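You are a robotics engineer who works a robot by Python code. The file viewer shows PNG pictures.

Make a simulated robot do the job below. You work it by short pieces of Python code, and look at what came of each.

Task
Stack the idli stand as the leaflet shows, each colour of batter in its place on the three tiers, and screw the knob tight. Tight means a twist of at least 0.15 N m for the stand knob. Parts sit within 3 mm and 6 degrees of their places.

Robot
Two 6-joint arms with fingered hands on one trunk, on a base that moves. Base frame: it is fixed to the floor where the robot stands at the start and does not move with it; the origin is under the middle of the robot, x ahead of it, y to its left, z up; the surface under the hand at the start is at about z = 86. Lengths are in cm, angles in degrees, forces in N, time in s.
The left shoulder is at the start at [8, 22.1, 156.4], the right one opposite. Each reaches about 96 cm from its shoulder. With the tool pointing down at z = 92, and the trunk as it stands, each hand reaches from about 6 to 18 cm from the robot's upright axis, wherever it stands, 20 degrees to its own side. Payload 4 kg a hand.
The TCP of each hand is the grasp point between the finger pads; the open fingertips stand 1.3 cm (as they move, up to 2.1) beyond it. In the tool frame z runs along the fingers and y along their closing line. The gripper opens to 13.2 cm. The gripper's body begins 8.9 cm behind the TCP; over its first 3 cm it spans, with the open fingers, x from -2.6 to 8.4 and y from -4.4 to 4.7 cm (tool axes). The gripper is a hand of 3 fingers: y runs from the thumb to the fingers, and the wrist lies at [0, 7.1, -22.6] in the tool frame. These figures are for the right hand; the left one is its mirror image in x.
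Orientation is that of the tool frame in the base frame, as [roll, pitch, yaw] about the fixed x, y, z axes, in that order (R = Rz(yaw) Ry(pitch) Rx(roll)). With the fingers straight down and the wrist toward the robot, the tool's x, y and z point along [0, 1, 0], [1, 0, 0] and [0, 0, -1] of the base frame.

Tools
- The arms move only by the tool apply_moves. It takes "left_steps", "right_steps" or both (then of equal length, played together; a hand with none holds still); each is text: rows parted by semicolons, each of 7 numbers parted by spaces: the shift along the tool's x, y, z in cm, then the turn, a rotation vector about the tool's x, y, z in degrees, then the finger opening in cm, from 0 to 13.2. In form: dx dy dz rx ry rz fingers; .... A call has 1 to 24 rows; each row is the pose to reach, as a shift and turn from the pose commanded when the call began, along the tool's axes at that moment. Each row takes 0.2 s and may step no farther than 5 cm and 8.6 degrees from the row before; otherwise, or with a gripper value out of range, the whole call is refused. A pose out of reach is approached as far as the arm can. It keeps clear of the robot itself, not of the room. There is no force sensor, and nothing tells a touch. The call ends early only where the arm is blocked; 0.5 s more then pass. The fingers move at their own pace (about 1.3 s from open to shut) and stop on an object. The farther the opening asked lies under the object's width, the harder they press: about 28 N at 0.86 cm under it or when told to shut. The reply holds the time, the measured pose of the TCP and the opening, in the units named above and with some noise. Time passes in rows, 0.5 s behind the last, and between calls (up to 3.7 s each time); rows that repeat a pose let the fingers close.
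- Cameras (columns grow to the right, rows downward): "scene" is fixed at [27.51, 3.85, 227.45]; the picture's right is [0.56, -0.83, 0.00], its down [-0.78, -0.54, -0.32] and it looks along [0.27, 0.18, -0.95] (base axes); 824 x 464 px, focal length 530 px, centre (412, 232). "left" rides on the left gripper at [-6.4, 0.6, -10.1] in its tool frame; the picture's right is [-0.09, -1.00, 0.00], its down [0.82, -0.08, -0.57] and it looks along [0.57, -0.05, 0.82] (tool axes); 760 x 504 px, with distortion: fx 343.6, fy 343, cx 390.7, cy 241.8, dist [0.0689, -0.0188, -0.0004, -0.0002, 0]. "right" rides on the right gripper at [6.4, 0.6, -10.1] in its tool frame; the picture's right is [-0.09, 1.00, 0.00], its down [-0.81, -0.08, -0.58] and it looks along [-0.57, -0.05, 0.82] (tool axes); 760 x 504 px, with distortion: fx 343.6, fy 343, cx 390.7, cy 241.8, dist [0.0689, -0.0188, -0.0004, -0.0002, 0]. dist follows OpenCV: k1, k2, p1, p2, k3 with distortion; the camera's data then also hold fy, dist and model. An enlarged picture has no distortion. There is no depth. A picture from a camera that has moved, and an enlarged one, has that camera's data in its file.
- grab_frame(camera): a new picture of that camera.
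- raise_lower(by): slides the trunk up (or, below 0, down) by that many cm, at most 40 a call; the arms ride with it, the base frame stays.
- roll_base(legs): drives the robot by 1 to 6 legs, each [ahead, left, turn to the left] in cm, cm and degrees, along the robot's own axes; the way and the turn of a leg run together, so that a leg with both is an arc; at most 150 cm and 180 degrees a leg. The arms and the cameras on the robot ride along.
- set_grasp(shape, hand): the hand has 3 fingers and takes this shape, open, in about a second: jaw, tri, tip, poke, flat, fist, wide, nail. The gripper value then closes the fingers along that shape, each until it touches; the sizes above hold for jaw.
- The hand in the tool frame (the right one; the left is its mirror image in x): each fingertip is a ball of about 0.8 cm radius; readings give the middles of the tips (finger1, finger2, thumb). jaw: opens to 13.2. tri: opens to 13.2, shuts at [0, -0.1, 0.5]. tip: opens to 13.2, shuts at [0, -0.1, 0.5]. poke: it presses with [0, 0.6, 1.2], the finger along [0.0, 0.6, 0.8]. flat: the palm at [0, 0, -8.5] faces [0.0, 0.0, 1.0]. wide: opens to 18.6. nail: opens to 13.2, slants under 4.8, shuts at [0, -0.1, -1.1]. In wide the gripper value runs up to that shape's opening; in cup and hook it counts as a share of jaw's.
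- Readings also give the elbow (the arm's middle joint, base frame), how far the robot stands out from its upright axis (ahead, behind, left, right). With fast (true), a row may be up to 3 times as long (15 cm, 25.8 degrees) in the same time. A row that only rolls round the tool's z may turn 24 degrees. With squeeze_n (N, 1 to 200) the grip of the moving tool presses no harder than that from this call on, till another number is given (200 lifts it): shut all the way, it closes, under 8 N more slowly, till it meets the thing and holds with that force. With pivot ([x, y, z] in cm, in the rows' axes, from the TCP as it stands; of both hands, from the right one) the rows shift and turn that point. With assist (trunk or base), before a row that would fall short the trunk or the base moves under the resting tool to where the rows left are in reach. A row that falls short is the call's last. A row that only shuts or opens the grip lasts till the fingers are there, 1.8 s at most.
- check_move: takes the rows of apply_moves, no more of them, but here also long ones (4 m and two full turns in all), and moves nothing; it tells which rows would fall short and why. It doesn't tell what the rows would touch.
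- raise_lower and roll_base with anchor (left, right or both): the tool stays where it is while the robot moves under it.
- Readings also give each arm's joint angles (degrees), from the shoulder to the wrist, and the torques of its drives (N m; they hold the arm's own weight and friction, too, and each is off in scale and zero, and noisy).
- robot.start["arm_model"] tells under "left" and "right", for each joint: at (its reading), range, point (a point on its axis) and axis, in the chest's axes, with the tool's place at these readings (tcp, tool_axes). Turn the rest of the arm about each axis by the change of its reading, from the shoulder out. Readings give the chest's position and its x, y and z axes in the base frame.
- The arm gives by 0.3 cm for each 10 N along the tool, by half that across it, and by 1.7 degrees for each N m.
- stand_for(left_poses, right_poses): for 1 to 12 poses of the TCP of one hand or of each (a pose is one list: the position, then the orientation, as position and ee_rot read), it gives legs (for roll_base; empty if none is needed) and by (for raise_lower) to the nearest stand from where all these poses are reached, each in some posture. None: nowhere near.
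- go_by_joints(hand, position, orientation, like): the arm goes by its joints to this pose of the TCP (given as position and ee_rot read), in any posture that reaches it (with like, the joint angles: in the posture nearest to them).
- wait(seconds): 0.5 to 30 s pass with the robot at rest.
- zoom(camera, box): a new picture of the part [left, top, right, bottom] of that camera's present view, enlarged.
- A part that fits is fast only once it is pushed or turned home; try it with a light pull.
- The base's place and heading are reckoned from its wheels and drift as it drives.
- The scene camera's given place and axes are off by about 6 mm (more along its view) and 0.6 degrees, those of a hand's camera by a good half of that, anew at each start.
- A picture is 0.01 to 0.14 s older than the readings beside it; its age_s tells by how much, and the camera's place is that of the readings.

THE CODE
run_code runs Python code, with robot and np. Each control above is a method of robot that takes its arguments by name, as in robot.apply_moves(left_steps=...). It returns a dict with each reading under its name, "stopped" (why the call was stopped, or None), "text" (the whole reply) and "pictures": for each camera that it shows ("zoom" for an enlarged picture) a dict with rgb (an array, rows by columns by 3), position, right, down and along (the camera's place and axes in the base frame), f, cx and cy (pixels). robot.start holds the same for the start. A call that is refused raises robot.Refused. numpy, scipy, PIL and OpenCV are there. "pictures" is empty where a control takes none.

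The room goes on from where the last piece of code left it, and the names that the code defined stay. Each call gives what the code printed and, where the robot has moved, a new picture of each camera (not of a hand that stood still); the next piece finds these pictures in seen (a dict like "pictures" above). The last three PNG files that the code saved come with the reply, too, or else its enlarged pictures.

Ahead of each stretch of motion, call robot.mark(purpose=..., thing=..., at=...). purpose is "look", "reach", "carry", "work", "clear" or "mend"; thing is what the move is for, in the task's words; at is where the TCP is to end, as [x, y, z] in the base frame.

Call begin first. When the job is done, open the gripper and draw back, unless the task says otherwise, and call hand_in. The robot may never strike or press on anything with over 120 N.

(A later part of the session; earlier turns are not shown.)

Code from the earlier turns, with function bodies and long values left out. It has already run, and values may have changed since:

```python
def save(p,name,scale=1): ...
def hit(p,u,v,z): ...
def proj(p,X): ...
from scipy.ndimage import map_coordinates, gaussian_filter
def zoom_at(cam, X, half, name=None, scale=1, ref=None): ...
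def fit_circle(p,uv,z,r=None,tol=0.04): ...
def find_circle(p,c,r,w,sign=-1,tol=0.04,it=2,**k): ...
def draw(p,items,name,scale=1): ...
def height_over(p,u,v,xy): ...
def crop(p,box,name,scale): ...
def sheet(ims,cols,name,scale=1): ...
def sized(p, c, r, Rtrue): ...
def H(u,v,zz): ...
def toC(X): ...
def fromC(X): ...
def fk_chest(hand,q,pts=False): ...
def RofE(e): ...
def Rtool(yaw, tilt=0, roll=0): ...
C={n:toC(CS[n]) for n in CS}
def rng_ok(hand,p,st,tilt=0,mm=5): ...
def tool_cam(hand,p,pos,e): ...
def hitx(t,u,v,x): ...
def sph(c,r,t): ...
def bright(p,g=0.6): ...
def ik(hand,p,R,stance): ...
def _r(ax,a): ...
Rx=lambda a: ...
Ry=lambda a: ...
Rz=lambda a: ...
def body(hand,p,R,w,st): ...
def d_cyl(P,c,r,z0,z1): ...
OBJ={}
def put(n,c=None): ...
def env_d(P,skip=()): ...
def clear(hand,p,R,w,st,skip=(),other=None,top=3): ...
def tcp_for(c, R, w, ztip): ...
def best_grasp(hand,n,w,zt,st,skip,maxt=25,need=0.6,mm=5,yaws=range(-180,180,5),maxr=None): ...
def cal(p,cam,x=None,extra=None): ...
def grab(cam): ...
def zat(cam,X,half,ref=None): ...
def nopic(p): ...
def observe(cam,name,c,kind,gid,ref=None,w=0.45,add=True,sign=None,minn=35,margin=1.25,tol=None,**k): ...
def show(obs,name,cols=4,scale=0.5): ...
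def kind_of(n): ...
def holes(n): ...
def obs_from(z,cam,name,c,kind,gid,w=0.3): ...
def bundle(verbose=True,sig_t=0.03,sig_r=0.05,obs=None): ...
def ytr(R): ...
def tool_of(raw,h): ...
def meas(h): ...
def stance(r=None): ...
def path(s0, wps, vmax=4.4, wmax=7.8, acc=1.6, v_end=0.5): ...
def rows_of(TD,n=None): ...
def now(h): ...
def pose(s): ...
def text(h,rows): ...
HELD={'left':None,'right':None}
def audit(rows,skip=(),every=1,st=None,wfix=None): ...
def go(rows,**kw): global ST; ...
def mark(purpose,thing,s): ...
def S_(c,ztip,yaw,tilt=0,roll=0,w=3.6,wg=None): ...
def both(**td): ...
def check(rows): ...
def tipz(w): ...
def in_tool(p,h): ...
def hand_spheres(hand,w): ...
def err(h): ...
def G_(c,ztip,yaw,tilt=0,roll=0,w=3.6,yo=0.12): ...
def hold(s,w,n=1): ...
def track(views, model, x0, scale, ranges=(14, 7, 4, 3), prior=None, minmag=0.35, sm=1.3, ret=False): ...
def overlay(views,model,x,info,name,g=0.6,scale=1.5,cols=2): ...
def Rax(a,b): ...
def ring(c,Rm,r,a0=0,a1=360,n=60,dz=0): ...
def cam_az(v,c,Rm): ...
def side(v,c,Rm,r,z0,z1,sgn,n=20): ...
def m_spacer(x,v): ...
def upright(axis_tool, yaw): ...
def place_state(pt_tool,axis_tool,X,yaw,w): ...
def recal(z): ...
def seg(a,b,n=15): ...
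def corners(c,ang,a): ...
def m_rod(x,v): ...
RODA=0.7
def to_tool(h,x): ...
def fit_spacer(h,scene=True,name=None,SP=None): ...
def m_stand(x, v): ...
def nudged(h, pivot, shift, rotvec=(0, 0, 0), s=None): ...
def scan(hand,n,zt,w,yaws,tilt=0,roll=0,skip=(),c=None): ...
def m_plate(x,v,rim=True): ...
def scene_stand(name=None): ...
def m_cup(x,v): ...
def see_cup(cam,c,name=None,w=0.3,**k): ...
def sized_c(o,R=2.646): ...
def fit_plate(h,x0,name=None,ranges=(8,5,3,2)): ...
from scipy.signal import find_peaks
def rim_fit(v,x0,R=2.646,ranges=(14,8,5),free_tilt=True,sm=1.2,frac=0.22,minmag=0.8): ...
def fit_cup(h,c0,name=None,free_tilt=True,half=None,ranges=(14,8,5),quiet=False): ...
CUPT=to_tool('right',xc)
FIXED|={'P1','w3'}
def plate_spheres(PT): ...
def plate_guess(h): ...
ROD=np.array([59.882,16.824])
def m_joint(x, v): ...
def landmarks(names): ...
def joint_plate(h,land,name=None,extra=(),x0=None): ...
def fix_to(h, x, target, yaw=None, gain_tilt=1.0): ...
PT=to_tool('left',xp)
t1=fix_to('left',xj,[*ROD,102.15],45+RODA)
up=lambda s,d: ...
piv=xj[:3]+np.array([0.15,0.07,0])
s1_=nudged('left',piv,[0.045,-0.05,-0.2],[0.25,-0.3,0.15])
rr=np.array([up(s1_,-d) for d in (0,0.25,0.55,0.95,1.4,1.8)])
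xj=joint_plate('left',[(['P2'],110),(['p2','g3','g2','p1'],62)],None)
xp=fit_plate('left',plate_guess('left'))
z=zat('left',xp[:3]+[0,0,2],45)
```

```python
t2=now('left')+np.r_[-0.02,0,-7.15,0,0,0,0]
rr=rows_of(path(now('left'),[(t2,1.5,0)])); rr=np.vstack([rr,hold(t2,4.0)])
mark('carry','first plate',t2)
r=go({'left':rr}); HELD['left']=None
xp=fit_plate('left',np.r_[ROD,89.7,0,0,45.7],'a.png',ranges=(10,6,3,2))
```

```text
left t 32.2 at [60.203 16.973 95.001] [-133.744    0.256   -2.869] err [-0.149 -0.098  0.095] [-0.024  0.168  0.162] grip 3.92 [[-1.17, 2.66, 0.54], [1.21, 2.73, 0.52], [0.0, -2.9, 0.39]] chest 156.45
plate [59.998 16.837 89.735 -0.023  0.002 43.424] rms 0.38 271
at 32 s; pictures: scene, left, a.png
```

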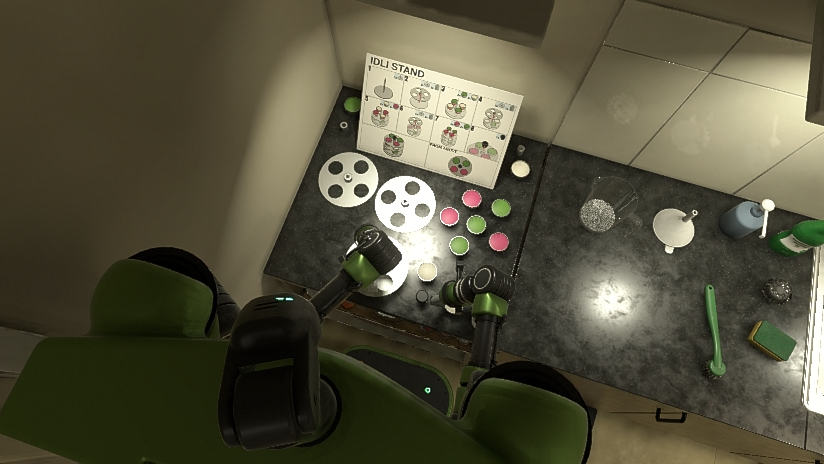

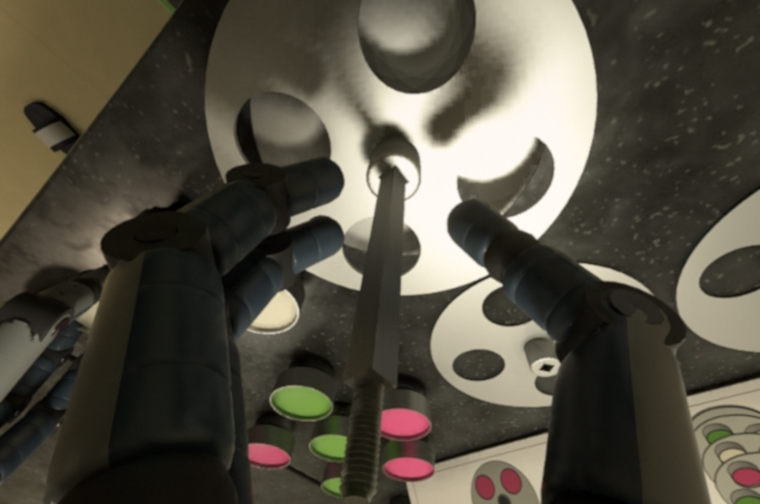

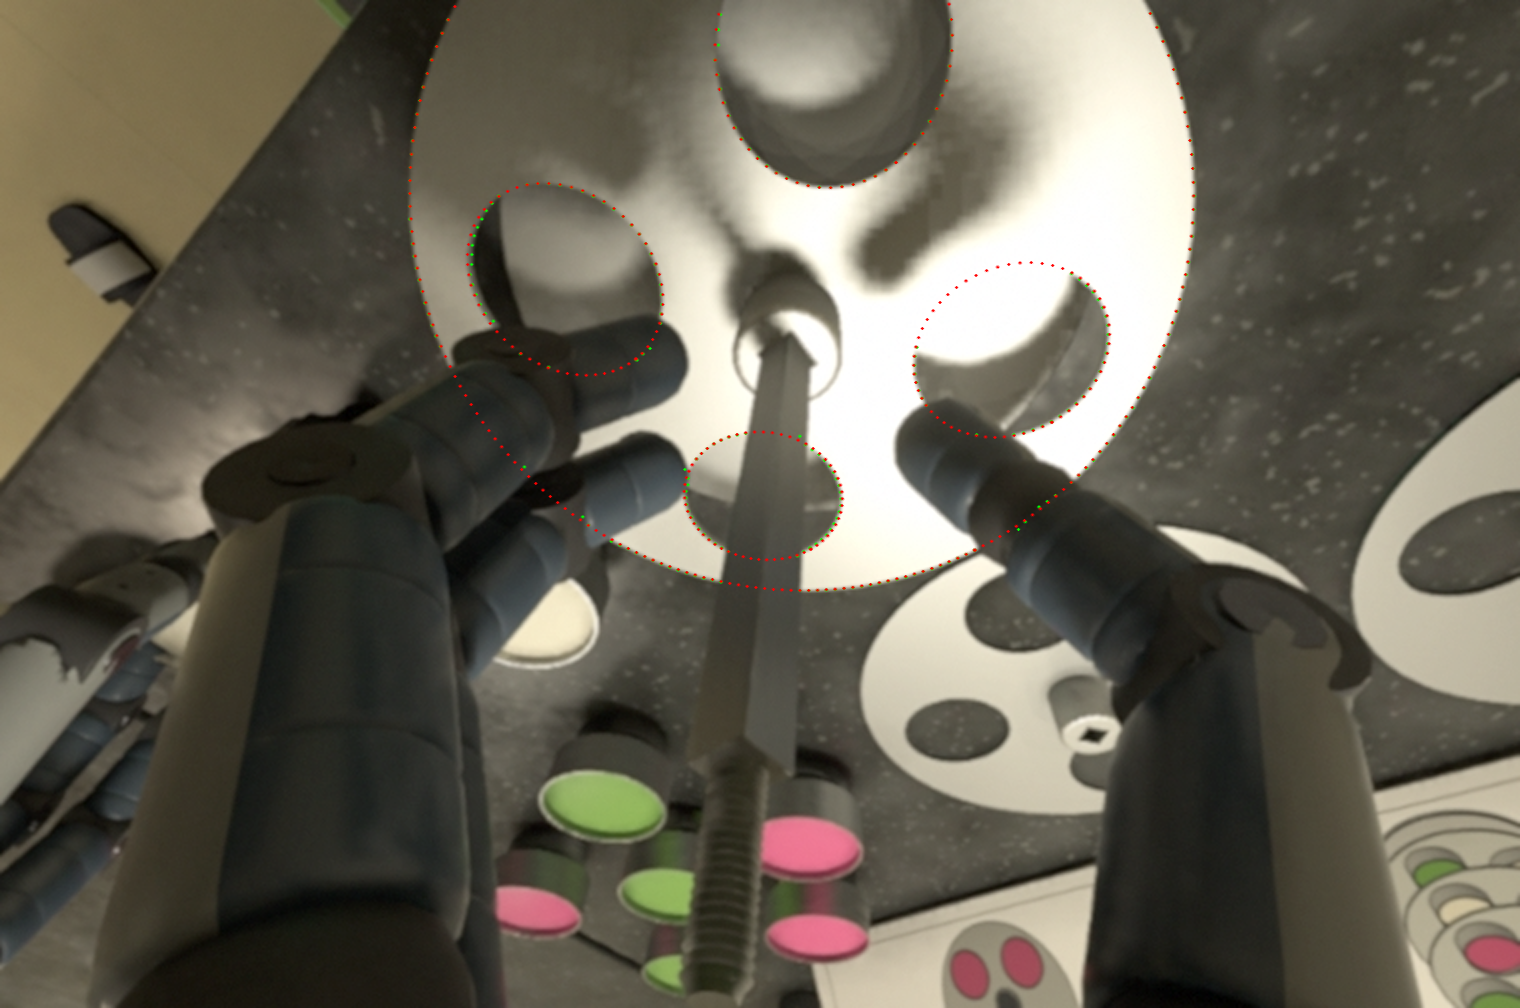

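```python
ref=grab('left'); z=zat('left',[xp[0],xp[1],101.3],55,ref); save(bright(z,0.5),'a.png',1.6)
z2=zat('left',[xp[0],xp[1],91.7],42,ref); save(bright(z2,1.0),'b.png',1.6)
g=gaussian_filter(z['rgb'].astype(float).mean(2),1.0)
for zz_ in (99.8,100.2,100.6,101.0):
    c=np.array([xp[0],xp[1],zz_]); d=c-z['position']; d[2]=0; dist=np.linalg.norm(d); d/=dist; lat=np.array([-d[1],d[0],0])
    s=np.linspace(-0.9,0.9,361); uv=proj(z,c+s[:,None]*lat); val=np.mean([map_coordinates(g,[uv[:,1]+k,uv[:,0]],order=1) for k in range(-5,6)],0)
    dd=np.abs(np.gradient(val)); pk,_=find_peaks(dd,height=0.35,distance=8); print(zz_,'view az',round(np.degrees(np.arctan2(d[1],d[0])),2),round(dist,2),[(round(s[i],3),round(dd[i],1)) for i in pk])
```

```text
99.8 view az -44.31 6.3 [(np.float64(0.04), np.float64(2.9)), (np.float64(0.085), np.float64(2.8)), (np.float64(0.13), np.float64(2.6)), (np.float64(0.18), np.float64(2.5)), (np.float64(0.225), np.float64(2.3)), (np.float64(0.275), np.float64(2.2)), (np.float64(0.32), np.float64(2.0)), (np.float64(0.37), np.float64(1.9)), (np.float64(0.415), np.float64(2.0)), (np.float64(0.46), np.float64(2.1)), (np.float64(0.505), np.float64(2.0)), (np.float64(0.545), np.float64(2.8)), (np.float64(0.675), np.float64(0.4)), (np.float64(0.74), np.float64(2.2)), (np.float64(0.8), np.float64(2.6)), (np.float64(0.855), np.float64(0.5))]
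100.2 view az -44.31 6.3 [(np.float64(-0.805), np.float64(1.9)), (np.float64(-0.665), np.float64(1.3)), (np.float64(-0.575), np.float64(1.2)), (np.float64(-0.525), np.float64(1.9)), (np.float64(-0.47), np.float64(0.4)), (np.float64(-0.405), np.float64(0.4)), (np.float64(0.025), np.float64(3.7)), (np.float64(0.065), np.float64(0.4)), (np.float64(0.555), np.float64(3.1)), (np.float64(0.615), np.float64(0.6)), (np.float64(0.73), np.float64(0.4))]
100.6 view az -44.31 6.3 [(np.float64(-0.66), np.float64(0.4)), (np.float64(-0.54), np.float64(4.5)), (np.float64(-0.285), np.float64(0.4)), (np.float64(-0.155), np.float64(0.5)), (np.float64(0.01), np.float64(3.8)), (np.float64(0.555), np.float64(8.2)), (np.float64(0.605), np.float64(0.7)), (np.float64(0.695), np.float64(2.5)), (np.float64(0.735), np.float64(1.5)), (np.float64(0.815), np.float64(0.5)), (np.float64(0.875), np.float64(0.4))]
101.0 view az -44.31 6.3 [(np.float64(-0.875), np.float64(1.8)), (np.float64(-0.825), np.float64(1.3)), (np.float64(-0.705), np.float64(2.7)), (np.float64(-0.64), np.float64(1.4)), (np.float64(-0.54), np.float64(4.5)), (np.float64(-0.21), np.float64(0.4)), (np.float64(-0.105), np.float64(0.4)), (np.float64(0.015), np.float64(4.4)), (np.float64(0.5), np.float64(0.5)), (np.float64(0.555), np.float64(9.2)), (np.float64(0.6), np.float64(1.2)), (np.float64(0.725), np.float64(0.5)), (np.float64(0.805), np.float64(1.5)), (np.float64(0.845), np.float64(1.4))]
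at 32 s; pictures: a.png, b.png
```

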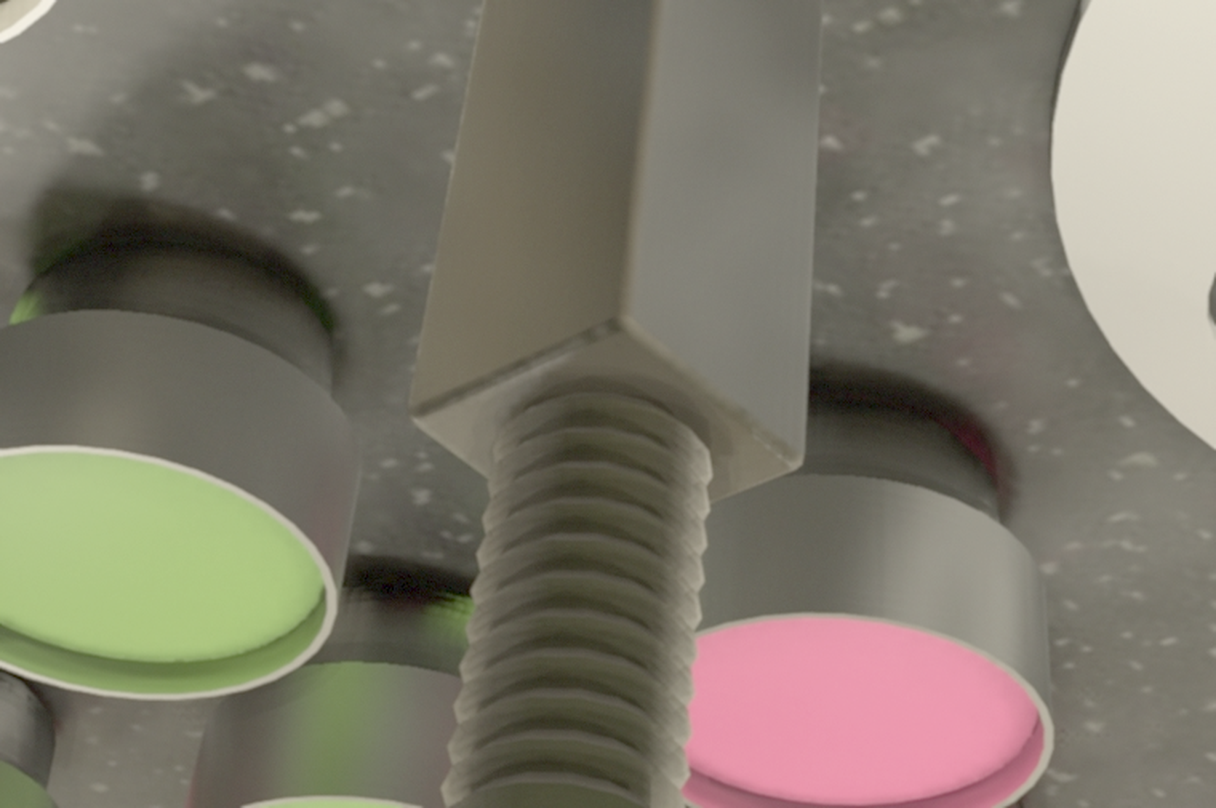

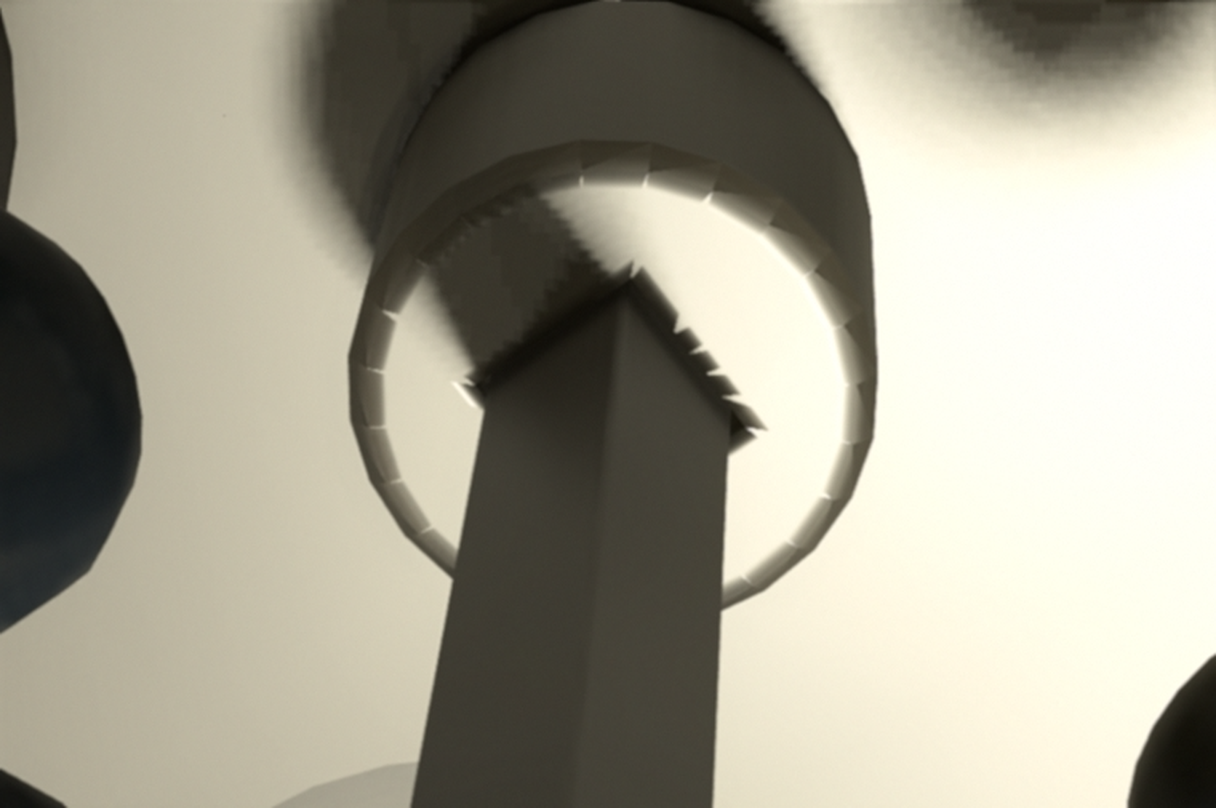

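```python
K=[hit(z,u/1.6,v/1.6,101.37) for u,v in [(411,413),(804,467),(622,318)]]; d=K[1]-K[0]
print(K,np.degrees(np.arctan2(d[1],d[0])),np.linalg.norm(d))
hz=[hit(z2,u/1.6,v/1.6,91.69) for u,v in [(470,387),(748,428),(633,275)]]; d=hz[1]-hz[0]; print('bore diag',np.linalg.norm(d),np.degrees(np.arctan2(d[1],d[0])))
TIER={1:dict(z=89.72,a=43.42,c=ROD.copy())}
def hole(t,k):
    T=TIER[t]; a=np.radians(T['a']+{'A':0,'D':90,'C':180,'B':270}[k]); return np.array([*(T['c']+5.295*np.array([np.cos(a),np.sin(a)])),T['z']])
OBJ['tier1']=[(C['base'],8.7,89.5,89.72),(C['base'],1.2,89.7,91.7)]
OBJ.pop('w3')
def cup_spheres(CT):
    a=np.cross(CT[1],[1,0,0]); a/=np.linalg.norm(a); b=np.cross(CT[1],a)
    return np.array([[*(CT[0]-CT[1]*d+r*(np.cos(t)*a+np.sin(t)*b)),0.3] for r,d in ((2.35,0.3),(2.35,1.4),(1.8,2.9)) for t in np.linspace(0,6.28,18)])
HELD['right']=cup_spheres(CUPT)
BAND=1.7
def cup_over(t,k,yaw,h,CT=None):
    CT=CUPT if CT is None else CT
    return place_state(CT[0],CT[1],hole(t,k)+[0,0,BAND+h],yaw,0)
ER=np.r_[-0.15,-0.2,-0.05,0,0,0,0]
hovR=cup_over(1,'D',-90,2.6)-ER
waitL=np.r_[84,36,98.5,-125,0,0,3.6]
aL=now('left')+np.r_[-3.6,3.6,2.2,0,0,0,0]; bL=np.r_[62,29,100,-130,0,-1,3.8]
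aR=up(now('right'),8.3); bR=np.r_[54.6,14.5,97.0,-88,0,0,0]
tdL=path(now('left'),[(aL,2.5,2),(bL,4.4,4),(waitL,4.4,0)]); tdR=path(now('right'),[(aR,2.0,4),(bR,3.4,4),(hovR,2,0)])
def pair(rl,rr,delay_l=0,delay_r=0):
    rl=np.vstack([np.tile(now('left'),(delay_l,1)),rl]); rr=np.vstack([np.tile(now('right'),(delay_r,1)),rr]); n=max(len(rl),len(rr))
    pad=lambda r:np.vstack([r,np.tile(r[-1],(n-len(r),1))]); return {'left':pad(rl),'right':pad(rr)}
rows=both(left=tdL,right=tdR)
GWR={'left':None,'right':None}   # real openings while holding
def audit(rows,skip=(),every=1,st=None,wfix=None,top=5):
    st=stance() if st is None else st
    n=max(len(v) for v in rows.values())
    W=lambda h,s:(GWR[h] if (GWR[h] is not None and s[6]<GWR[h]) else s[6])
    for h,rr in rows.items():
        oth='left' if h=='right' else 'right'; worst={}; mm=(999,0); qs=[]
        for i in range(0,n,every):
            so=rows[oth][i] if oth in rows else now(oth); Po=body(oth,*pose(so),W(oth,so),st)[0]
            p,R=pose(rr[i]); o,L=clear(h,p,R,W(h,rr[i]),st,skip,other=Po,top=4); qs.append(o['q'])
            if HELD[h] is not None:
                Hs=np.c_[HELD[h][:,:3]@R.T+p,HELD[h][:,3]]; L=L+[(round(float(v.min()),2),k,'held') for k,v in env_d(Hs,skip).items()]
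            if o['margin']<mm[0]: mm=(round(float(o['margin']),1),i,np.round(o['q']))
            for d,k,l in L:
                if k not in worst or d<worst[k][0]: worst[k]=(d,k,l,i)
        print(h,len(rr),'rows; joint margin',mm,'max step',np.abs(np.diff(qs,axis=0)).max().round(0) if len(qs)>1 else 0,'\n   ',sorted(worst.values())[:top])
GWR['right']=4.6
audit(rows,top=7); check(rows)
```

```text
[array([ 59.645,  16.45 , 101.37 ]), array([ 60.44,  17.19, 101.37]), array([ 59.646,  17.205, 101.37 ])] 42.921081464684896 1.0864192482677202
bore diag 1.2584075698874582 43.87179088926904
left 14 rows; joint margin (29.3, 1, array([ -29.,  -15.,    0.,  112.,  -35.,  -86., -106.])) max step 7.0 
    [(0.55, 'rod', 'palm', 0), (2.67, 'tier1', 'tip', 0), (3.99, 'otherarm', 'fore', 13), (4.58, 'wallL', 'cam', 13), (4.83, 'sp1', 'tip', 0), (7.22, 'base', 'tip', 0), (8.85, 'P2', 'tip', 13)]
right 14 rows; joint margin (13.9, 3, array([  -8.,  -14.,    0.,  111.,   40., -101.,   88.])) max step 7.0 
    [(0.83, 'rod', 'finger', 13), (1.15, 'tier1', 'held', 13), (1.43, 'table', 'held', 0), (2.08, 'w4', 'tip', 0), (2.61, 'sp1', 'held', 12), (2.84, 'p3', 'tip', 0), (3.11, 'knob', 'tip', 0)]
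every row is in reach
left fingertips at the last pose, as now bent (base frame): [[68.2, 56.1, 98.0], [70.5, 55.3, 98.0], [71.1, 61.0, 98.1]]
right fingertips at the last pose, as now bent (base frame): [[49.9, 33.2, 93.5], [47.5, 32.7, 93.4], [47.0, 38.8, 93.4]]
at 32 s; pictures: scene
```

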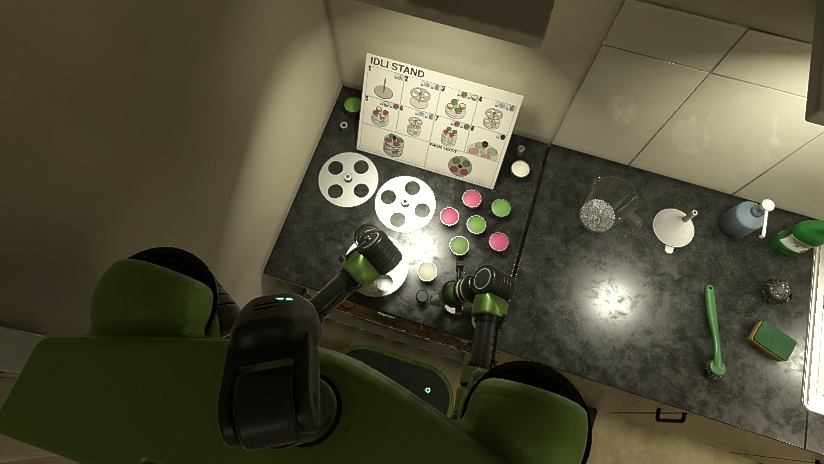

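```python
RODA=-0.6
mark('carry','white cup, tier 1',hovR)
r=go(rows)
def m_cupjoint(x,v):
    # x: cup rim pose (5) ; plate centre (3), plate angle
    out=[]
    if v.get('cup',1): out+=m_cup(x[:5],v)
    out+=m_plate(np.r_[x[5:8],0,0,x[8]],v)
    return out
def cup_guess(h,CT=None):
    CT=CUPT if CT is None else CT
    p,R=meas(h); return p+R@CT[0]
def look_tier(h,t,name=None):
    T=TIER[t]; v=grab(h); m=lambda x,v:m_plate(np.r_[x[:3],0,0,x[3]],v)
    x,info=track([v],m,[*T['c'],T['z'],T['a']],[.1,.1,.1,1],ranges=(7,4,3,2),minmag=1,sm=0.9,prior=[.3,.3,.2,3])
    if name: overlay([v],m,x,info,name,scale=2,g=0.8)
    print('tier',x,'rms',round(info['rms'],2),info['n'],'sd',info['sd']); return x
xt=look_tier('right',1,'a.png'); xc=fit_cup('right',cup_guess('right'),'b.png')
```

```text
left t 35.5 at [83.875 36.065 98.614] [-124.883   -0.042   -0.129] err [-0.125  0.065  0.114] [-0.081  0.109  0.117] grip 3.78 [[-1.17, 2.66, 0.54], [1.21, 2.73, 0.52], [0.1, -2.74, 0.41]] chest 156.49
right t 35.5 at [55.898 20.795 94.061] [-89.921   0.704  -1.304] err [-0.348 -0.209  0.053] [-0.135 -0.271  0.077] grip 4.41 [[1.16, 3.15, 0.52], [-1.26, 2.97, 0.51], [-0.05, -3.11, 0.37]] chest 156.49
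tier [59.863 16.86  89.739 43.269] rms 0.18 151 sd [0.007 0.007 0.014 0.077]
cup [55.931 20.783 93.924 -2.132  0.257] rms 0.88 74 in tool (array([0.031, 0.008, 0.138]), array([ 0.017, -0.014, -1.   ]))
at 36 s; pictures: scene, right, left, a.png, b.png
```

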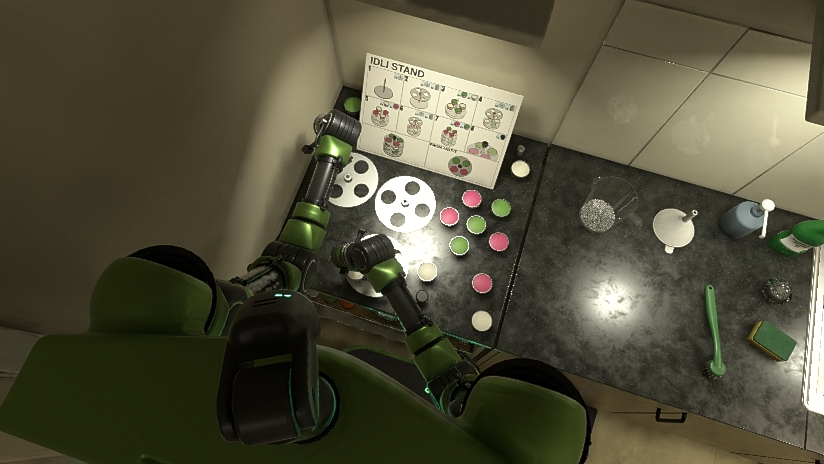

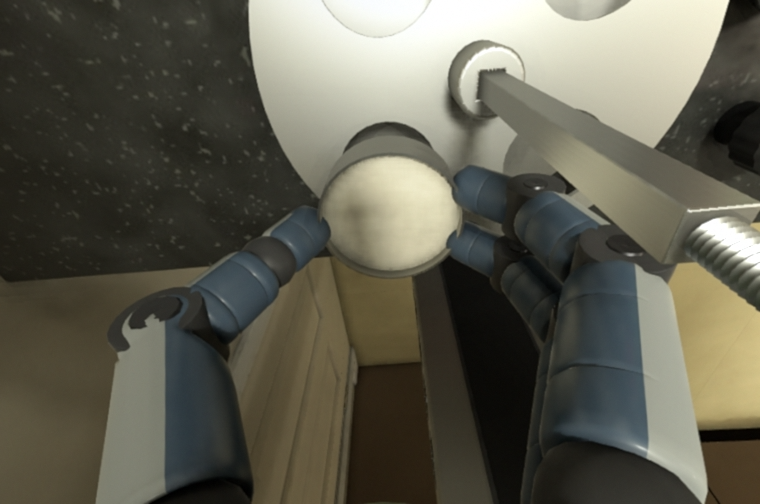

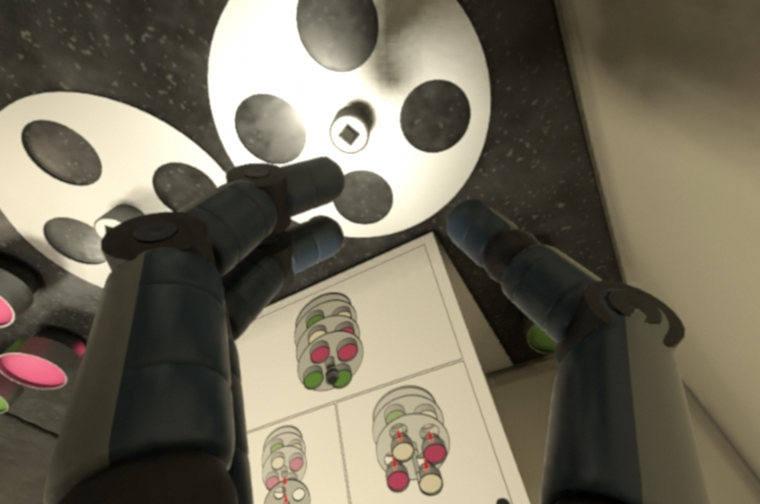

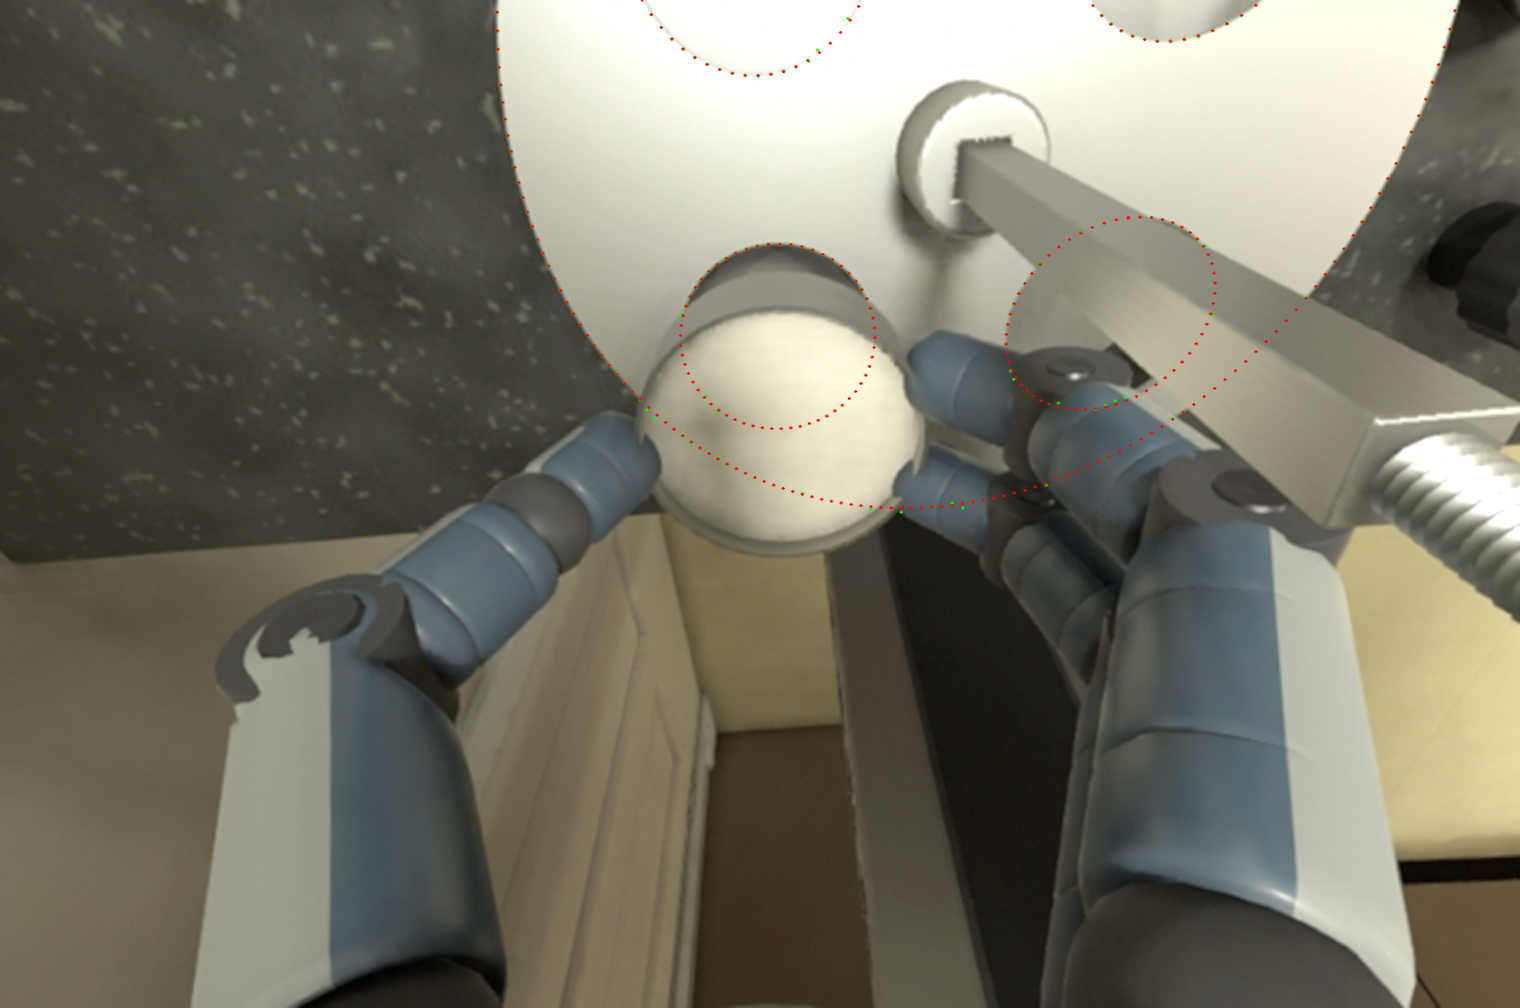

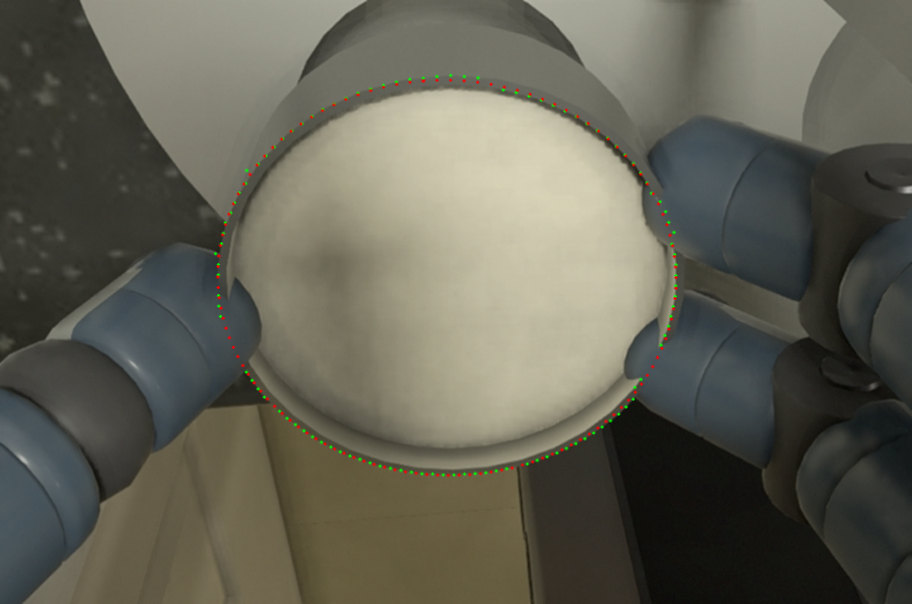

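```python
def m_cup2(x,v):
    Rm=Rax(x[3],x[4]); az,_=cam_az(v,x[:3],Rm)
    return [(ring(x[:3],Rm,2.646,n=120),0,1),(ring(x[:3],Rm,2.646,az-48,az+48,40,dz=-x[5]),0,1)]
def fit_held_cup(h,CT=None,name=None,band=1.7,pb=0.01):
    CT=CUPT if CT is None else CT
    p,R=meas(h); c0=p+R@CT[0]; ax=R@CT[1]; ref=grab(h); v=zat(h,c0-ax*0.6,96,ref)
    x0=[*c0,-np.degrees(ax[1]),np.degrees(ax[0])]
    best=None
    for frac,mm in ((0.04,0.35),(0.1,0.5)):
        x,info=rim_fit(v,x0,ranges=(8,5),frac=frac,minmag=mm,sm=1.5)
        x,info=track([v],m_cup2,[*x,band],[.1,.1,.1,1,1,.1],ranges=(4,3,2),minmag=0.2,prior=[1,1,1,5,5,pb])
        if best is None or info['rms']<best[1]['rms']: best=(x,info)
    x,info=best
    if name: overlay([v],m_cup2,x,info,name,scale=1.2,g=0.8)
    print('held cup',x,'rms',round(info['rms'],2),info['n'],'in tool',to_tool(h,x)); return x
xc=fit_held_cup('right',name='a.png',pb=0.2)
def hole_seen(xt,k):
    a=np.radians(xt[3]+{'A':0,'D':90,'C':180,'B':270}[k]); return np.array([*(xt[:2]+5.295*np.array([np.cos(a),np.sin(a)])),xt[2]])
foot=xc[:3]-3.2*Rax(xc[3],xc[4])[:,2]; print('foot',foot,'hole',hole_seen(xt,'D'))
```

```text
held cup [56.043 20.714 94.098 -0.637 -0.709  1.668] rms 0.28 135 in tool (array([ 0.145,  0.081, -0.033]), array([-0.   ,  0.012, -1.   ]))
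foot [56.082 20.679 90.898] hole [56.233 20.716 89.739]
at 36 s; pictures: a.png
```

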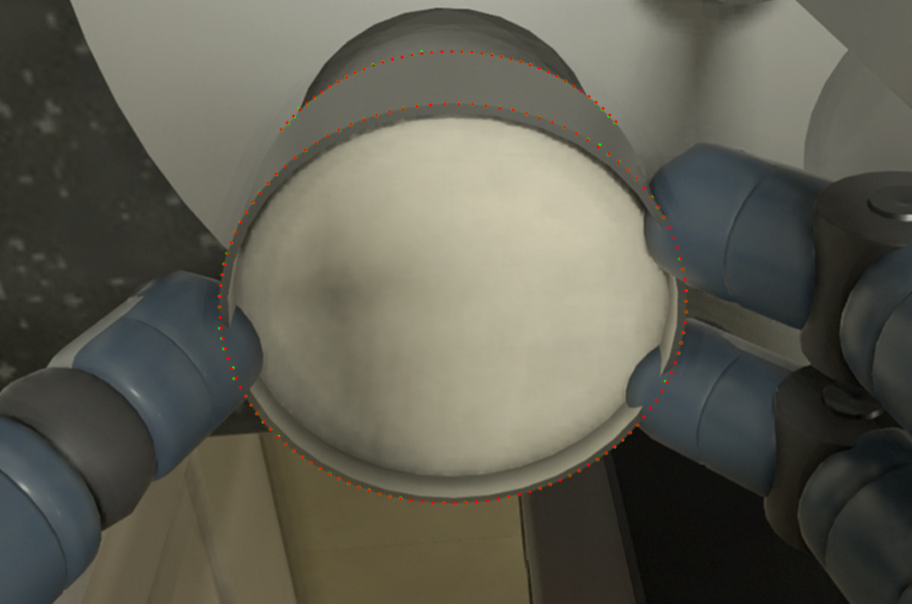

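```python
def seat_rows(h,xc,hl,wopen=6.3,extra=0.0):
    Rm=Rax(xc[3],xc[4]); bb=xc[:3]-BAND*Rm[:,2]; dz=hl[2]-bb[2]-extra
    s=nudged(h,bb-err(h)[:3],[hl[0]-bb[0],hl[1]-bb[1],0],[-xc[3],-xc[4],0])
    n=max(3,int(np.ceil(-dz/0.7))); fr=np.linspace(0,1,n+1)[1:]; fr=0.5*fr+0.5*np.sin(fr*np.pi/2)
    rr=np.array([up(s,dz*f) for f in fr]); return np.vstack([rr,hold(rr[-1],wopen)])
rr=seat_rows('right',xc,hole_seen(xt,'D')); print(rr); audit({'right':rr},skip=('tier1',))
mark('carry','white cup, tier 1',rr[-1])
r=go({'right':rr}); HELD['right']=None; GWR['right']=None
xt=look_tier('right',1); xc=fit_held_cup('right',name='a.png'); print('cup - hole',xc[:3]-hole_seen(xt,'D'))
```

```text
[[ 56.436  21.005  93.17  -90.001  -0.276  -0.533   0.   ]
 [ 56.436  21.005  92.406 -90.001  -0.276  -0.533   0.   ]
 [ 56.436  21.005  91.786 -90.001  -0.276  -0.533   0.   ]
 [ 56.436  21.005  91.352 -90.001  -0.276  -0.533   0.   ]
 [ 56.436  21.005  91.352 -90.001  -0.276  -0.533   6.3  ]]
right 5 rows; joint margin (40.3, 0, array([-48.,   3.,   0.,  88.,  28., -63., 132.])) max step 1.0 
    [(0.5, 'rod', 'palm', 3), (1.04, 'sp1', 'tip', 4), (1.48, 'base', 'held', 3), (1.93, 'table', 'held', 3), (4.61, 'otherarm', 'wrist', 0)]
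right t 37.4 at [56.215 20.765 91.212] [-89.93   -0.149  -0.455] err [-0.221 -0.241 -0.14 ] [ 0.077 -0.127  0.071] grip 6.24 [[1.2, 3.87, 0.53], [-1.12, 3.91, 0.51], [-0.06, -4.04, 0.44]] chest 156.49
tier [59.9   16.791 89.569 43.229] rms 0.91 140 sd [0.007 0.01  0.018 0.105]
held cup [56.554 20.647 91.667 -2.13  -3.542  1.818] rms 0.68 123 in tool (array([ 0.338,  0.122, -0.455]), array([-0.064, -0.029, -0.997]))
cup - hole [ 0.28  -0.002  2.097]
at 37 s; pictures: scene, right, a.png
```

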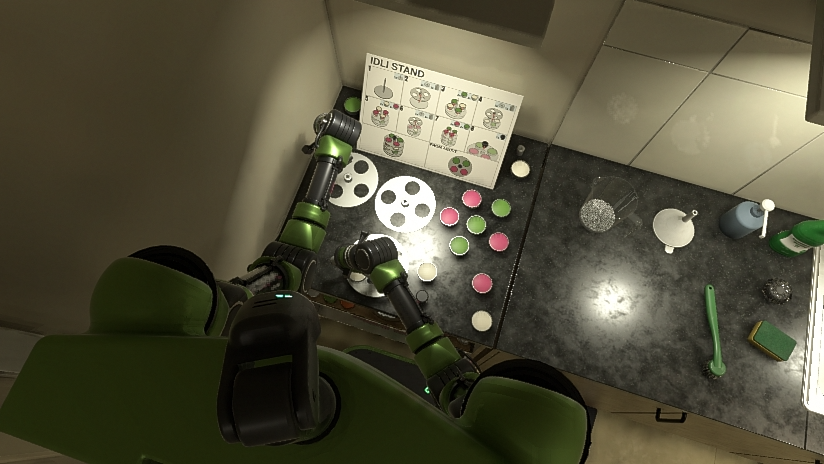

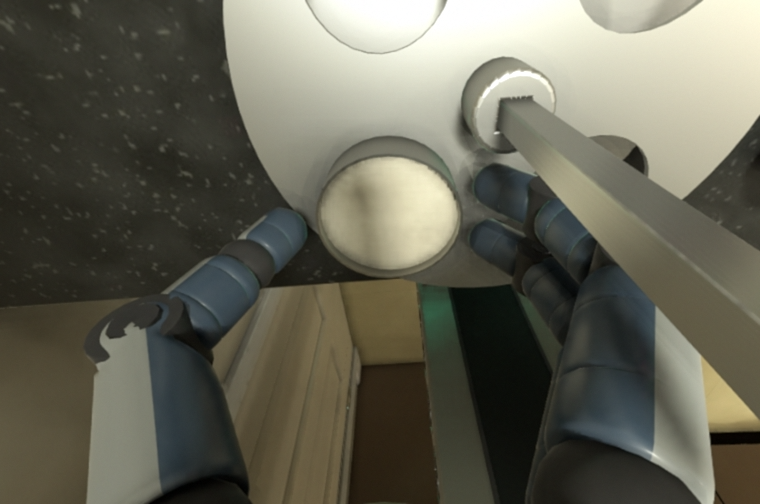

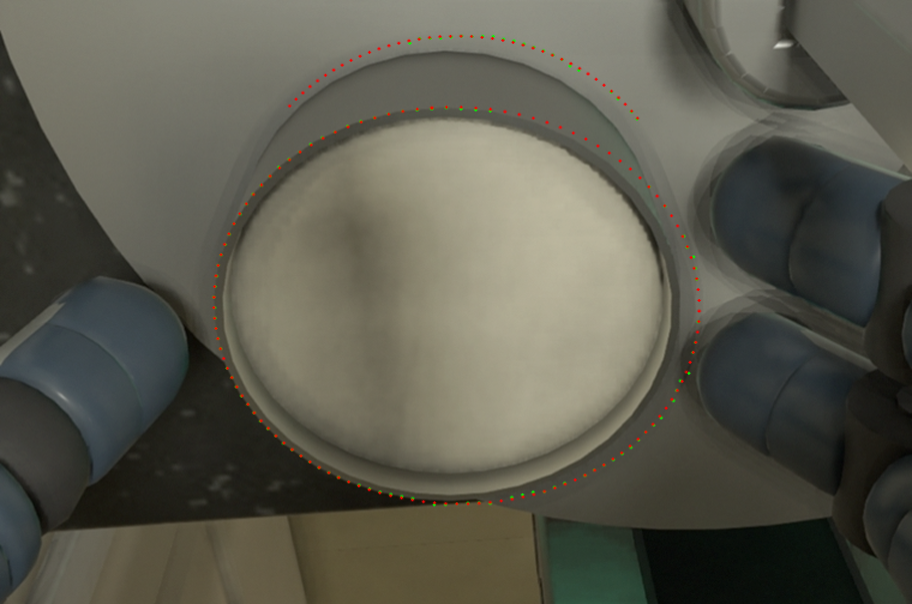

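```python
def look_tier(h,t,name=None):
    T=TIER[t]; v=grab(h)
    x,info=track([v],m_plate,[*T['c'],T['z'],0,0,T['a']],[.1,.1,.1,1,1,1],ranges=(10,6,4,3,2),minmag=1,sm=0.9,prior=[.2,.2,.15,1.5,1.5,3])
    if name: overlay([v],m_plate,x,info,name,scale=2,g=0.8)
    print('tier',x,'rms',round(info['rms'],2),info['n']); return x
def hole_seen(xt,k):
    a=np.radians(xt[5]+{'A':0,'D':90,'C':180,'B':270}[k]); return xt[:3]+Rax(xt[3],xt[4])@(5.295*np.array([np.cos(a),np.sin(a),0]))
def seated(h,xt,k,name=None):
    hl=hole_seen(xt,k); c0=hl+BAND*Rax(xt[3],xt[4])[:,2]; v=zat(h,c0-[0,0,0.6],100)
    x,info=track([v],m_cup2,[*c0,xt[3],xt[4],1.7],[.1,.1,.1,1,1,.1],ranges=(7,5,3,2),minmag=0.5,prior=[.3,.3,.3,3,3,0.003])
    if name: overlay([v],m_cup2,x,info,name,scale=1.2,g=0.8)
    print('cup - seat',x[:3]-c0,'tilt',x[3:5]-xt[3:5],'rms',round(info['rms'],2),info['n']); return x
xt=look_tier('right',1,'b.png'); seated('right',xt,'D','a.png')
def seat_obj(t,k): OBJ[f'c{t}{k}']=[(hole(t,k),2.65,TIER[t]['z']-1.5,TIER[t]['z']+1.7)]
seat_obj(1,'D'); OBJ['knob']=[(np.array([55.7,2.5,89.5]),1.7,86.25,89.6)]
for n in ('g4','g3'): print(n); scan('right',n,88.95,6.6,range(-120,-40,10))
```

```text
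tier [59.903 16.825 89.593 -0.831 -1.377 43.402] rms 0.26 170
cup - seat [-0.046  0.    -0.143] tilt [ 3.084 -1.573] rms 0.68 138
g4
-120 49 [(1.76, 'p4', 'tip'), (4.18, 'p3', 'tip')]
-110 48 [(2.38, 'p4', 'tip'), (3.89, 'p2', 'tip')]
-100 41 [(3.09, 'p4', 'tip'), (3.44, 'p2', 'tip')]
-90 35 [(2.74, 'g3', 'tip'), (3.17, 'p2', 'tip')]
-80 29 [(2.01, 'g3', 'tip'), (3.11, 'p2', 'tip')]
-70 24 [(1.32, 'g3', 'tip'), (3.26, 'p2', 'tip')]
-60 19 [(0.72, 'g3', 'tip'), (3.2, 'p2', 'tip')]
-50 14 [(0.27, 'g3', 'tip'), (3.1, 'p2', 'tip')]
g3
-120 40 [(0.17, 'p2', 'tip'), (1.09, 'p4', 'tip')]
-110 36 [(0.37, 'p2', 'tip'), (0.52, 'p4', 'tip')]
-100 32 [(0.11, 'p2', 'tip'), (0.12, 'p4', 'tip')]
-90 27 [(-0.03, 'p4', 'tip'), (0.12, 'p2', 'tip')]
-80 23 [(0.12, 'p4', 'tip'), (0.4, 'p2', 'tip')]
-70 18 [(0.53, 'p4', 'tip'), (0.89, 'p2', 'tip')]
-60 14 [(1.01, 'g2', 'tip'), (1.11, 'p4', 'tip')]
-50 10 [(0.97, 'g2', 'tip'), (1.05, 'g4', 'tip')]
at 37 s; pictures: b.png, a.png
```

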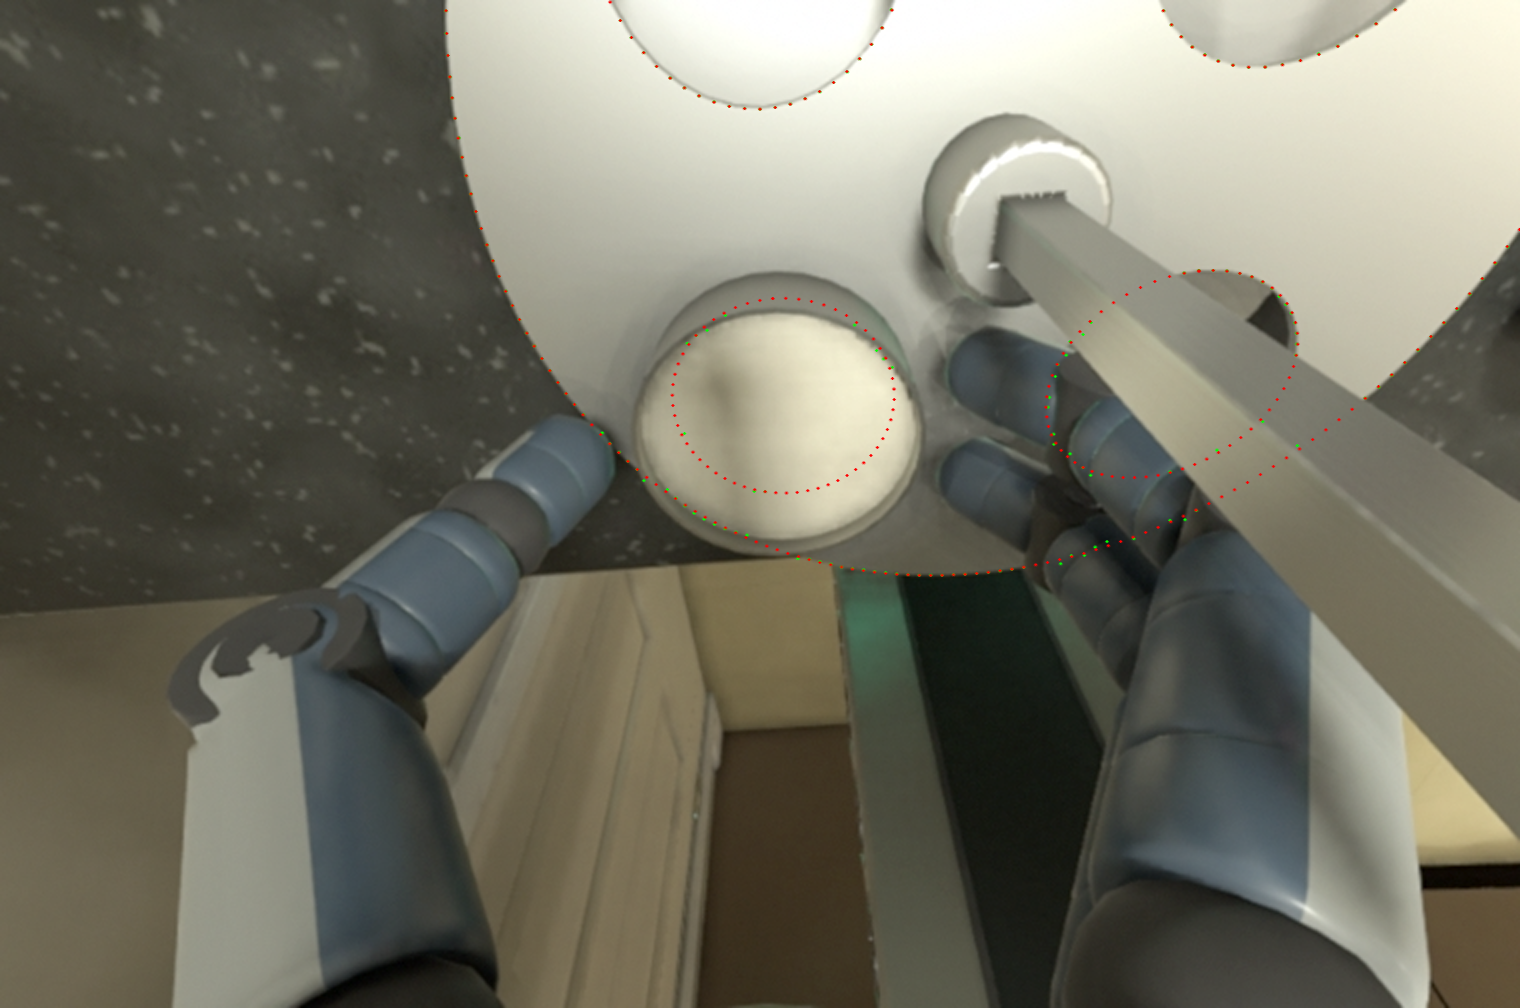

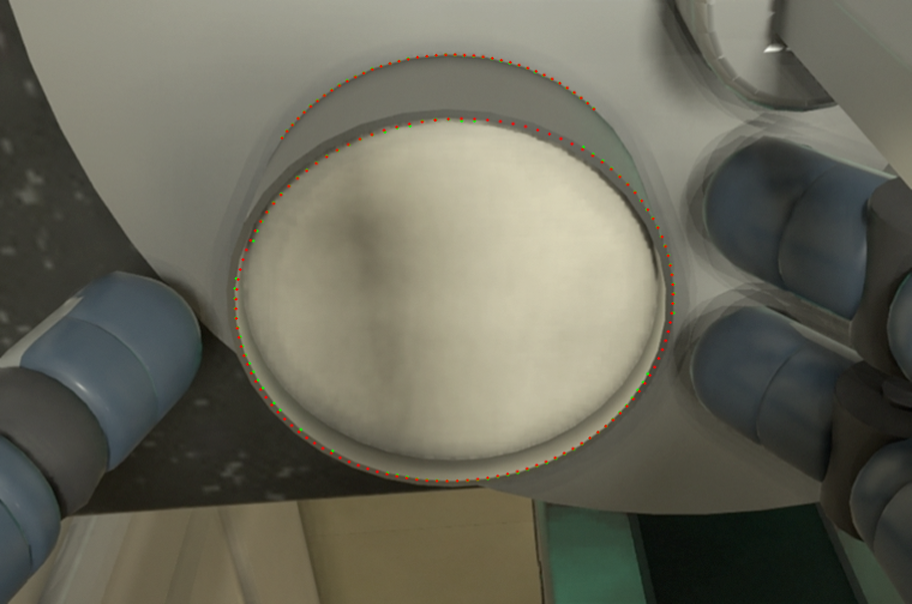

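```python
ER=np.r_[-0.15,-0.22,-0.05,0,0,0,0]; EL=np.r_[-0.14,-0.05,0.01,0,0,0,0]; EH={'right':ER,'left':EL}
def plan_pick(h,n,yaw,vias,w=6.7,tilt=0,roll=0,dz=0.5,lift=3.0):
    g=G_(C[n],C[n][2]-dz,yaw,tilt,roll,w,0.12)-EH[h]
    wps=[(up(now(h),lift),2.2,1.5)]+[(np.array(v,float),4.4,5) for v in vias]+[(up(g,4.2),4.4,2.5),(g,1.6,0)]
    rr=rows_of(path(now(h),wps)); audit({h:rr},skip=('table',),top=6)
    return np.vstack([rr,hold(g,0)]),g
rr,g=plan_pick('right','g4',-80,[[54.6,11,96.3,-88,0,0,6.5]],lift=4.2)
```

```text
right 12 rows; joint margin (24.9, 8, array([-11.,   7.,   0.,  85.,  40., -90.,  92.])) max step 8.0 
    [(0.42, 'tier1', 'tip', 0), (0.52, 'g4', 'tip', 11), (0.57, 'rod', 'finger', 0), (0.65, 'c1D', 'tip', 0), (1.82, 'g3', 'tip', 11), (2.28, 'sp1', 'tip', 0)]
at 37 s; pictures: none, as the robot has not moved
```

```python
def do_pick(h,n,rr,g,what,sq=12,name='a.png'):
    global CUPT
    mark('reach',what,g); r=go({h:rr},squeeze_n=sq); OBJ.pop(n); FIXED.add(n)
    p,R=meas(h); x=fit_cup(h,p+R@[0.05,0.12,-0.03],quiet=True); CUPT=to_tool(h,x)
    x=fit_held_cup(h,name=name); CUPT=to_tool(h,x); HELD[h]=cup_spheres(CUPT); GWR[h]=r[h+'_grip_width']
do_pick('right','g4',rr,g,'green cup, tier 1')
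def scene_tier(t,name=None):
    T=TIER[t]; v=zat('scene',[*T['c'],T['z']],42)
    x,info=track([v],m_plate,[*T['c'],T['z'],0,0,T['a']],[.1,.1,.1,1,1,1],ranges=(8,5,3,2),minmag=1.5,sm=0.9,prior=[.3,.3,.003,.5,.5,3])
    if name: overlay([v],m_plate,x,info,name,scale=1.6,g=1)
    print('scene tier',x,'rms',round(info['rms'],2),info['n']); return x
xt=scene_tier(1,'b.png')
```

```text
right t 41.6 at [72.226 -2.748 89.359] [-80.184   0.021   0.102] err [-0.063 -0.186 -0.149] [ 0.104 -0.003 -0.184] grip 4.62 [[1.23, 3.2, 0.51], [-1.19, 3.07, 0.47], [0.08, -3.09, 0.33]] chest 156.44
held cup [72.187 -2.853 89.331  0.39   0.355  1.67 ] rms 0.29 152 in tool (array([-0.056,  0.097,  0.028]), array([ 0.005,  0.006, -1.   ]))
scene tier [59.895 16.822 89.72  -0.726 -1.32  43.337] rms 0.17 398
at 42 s; pictures: scene, right, a.png, b.png
```

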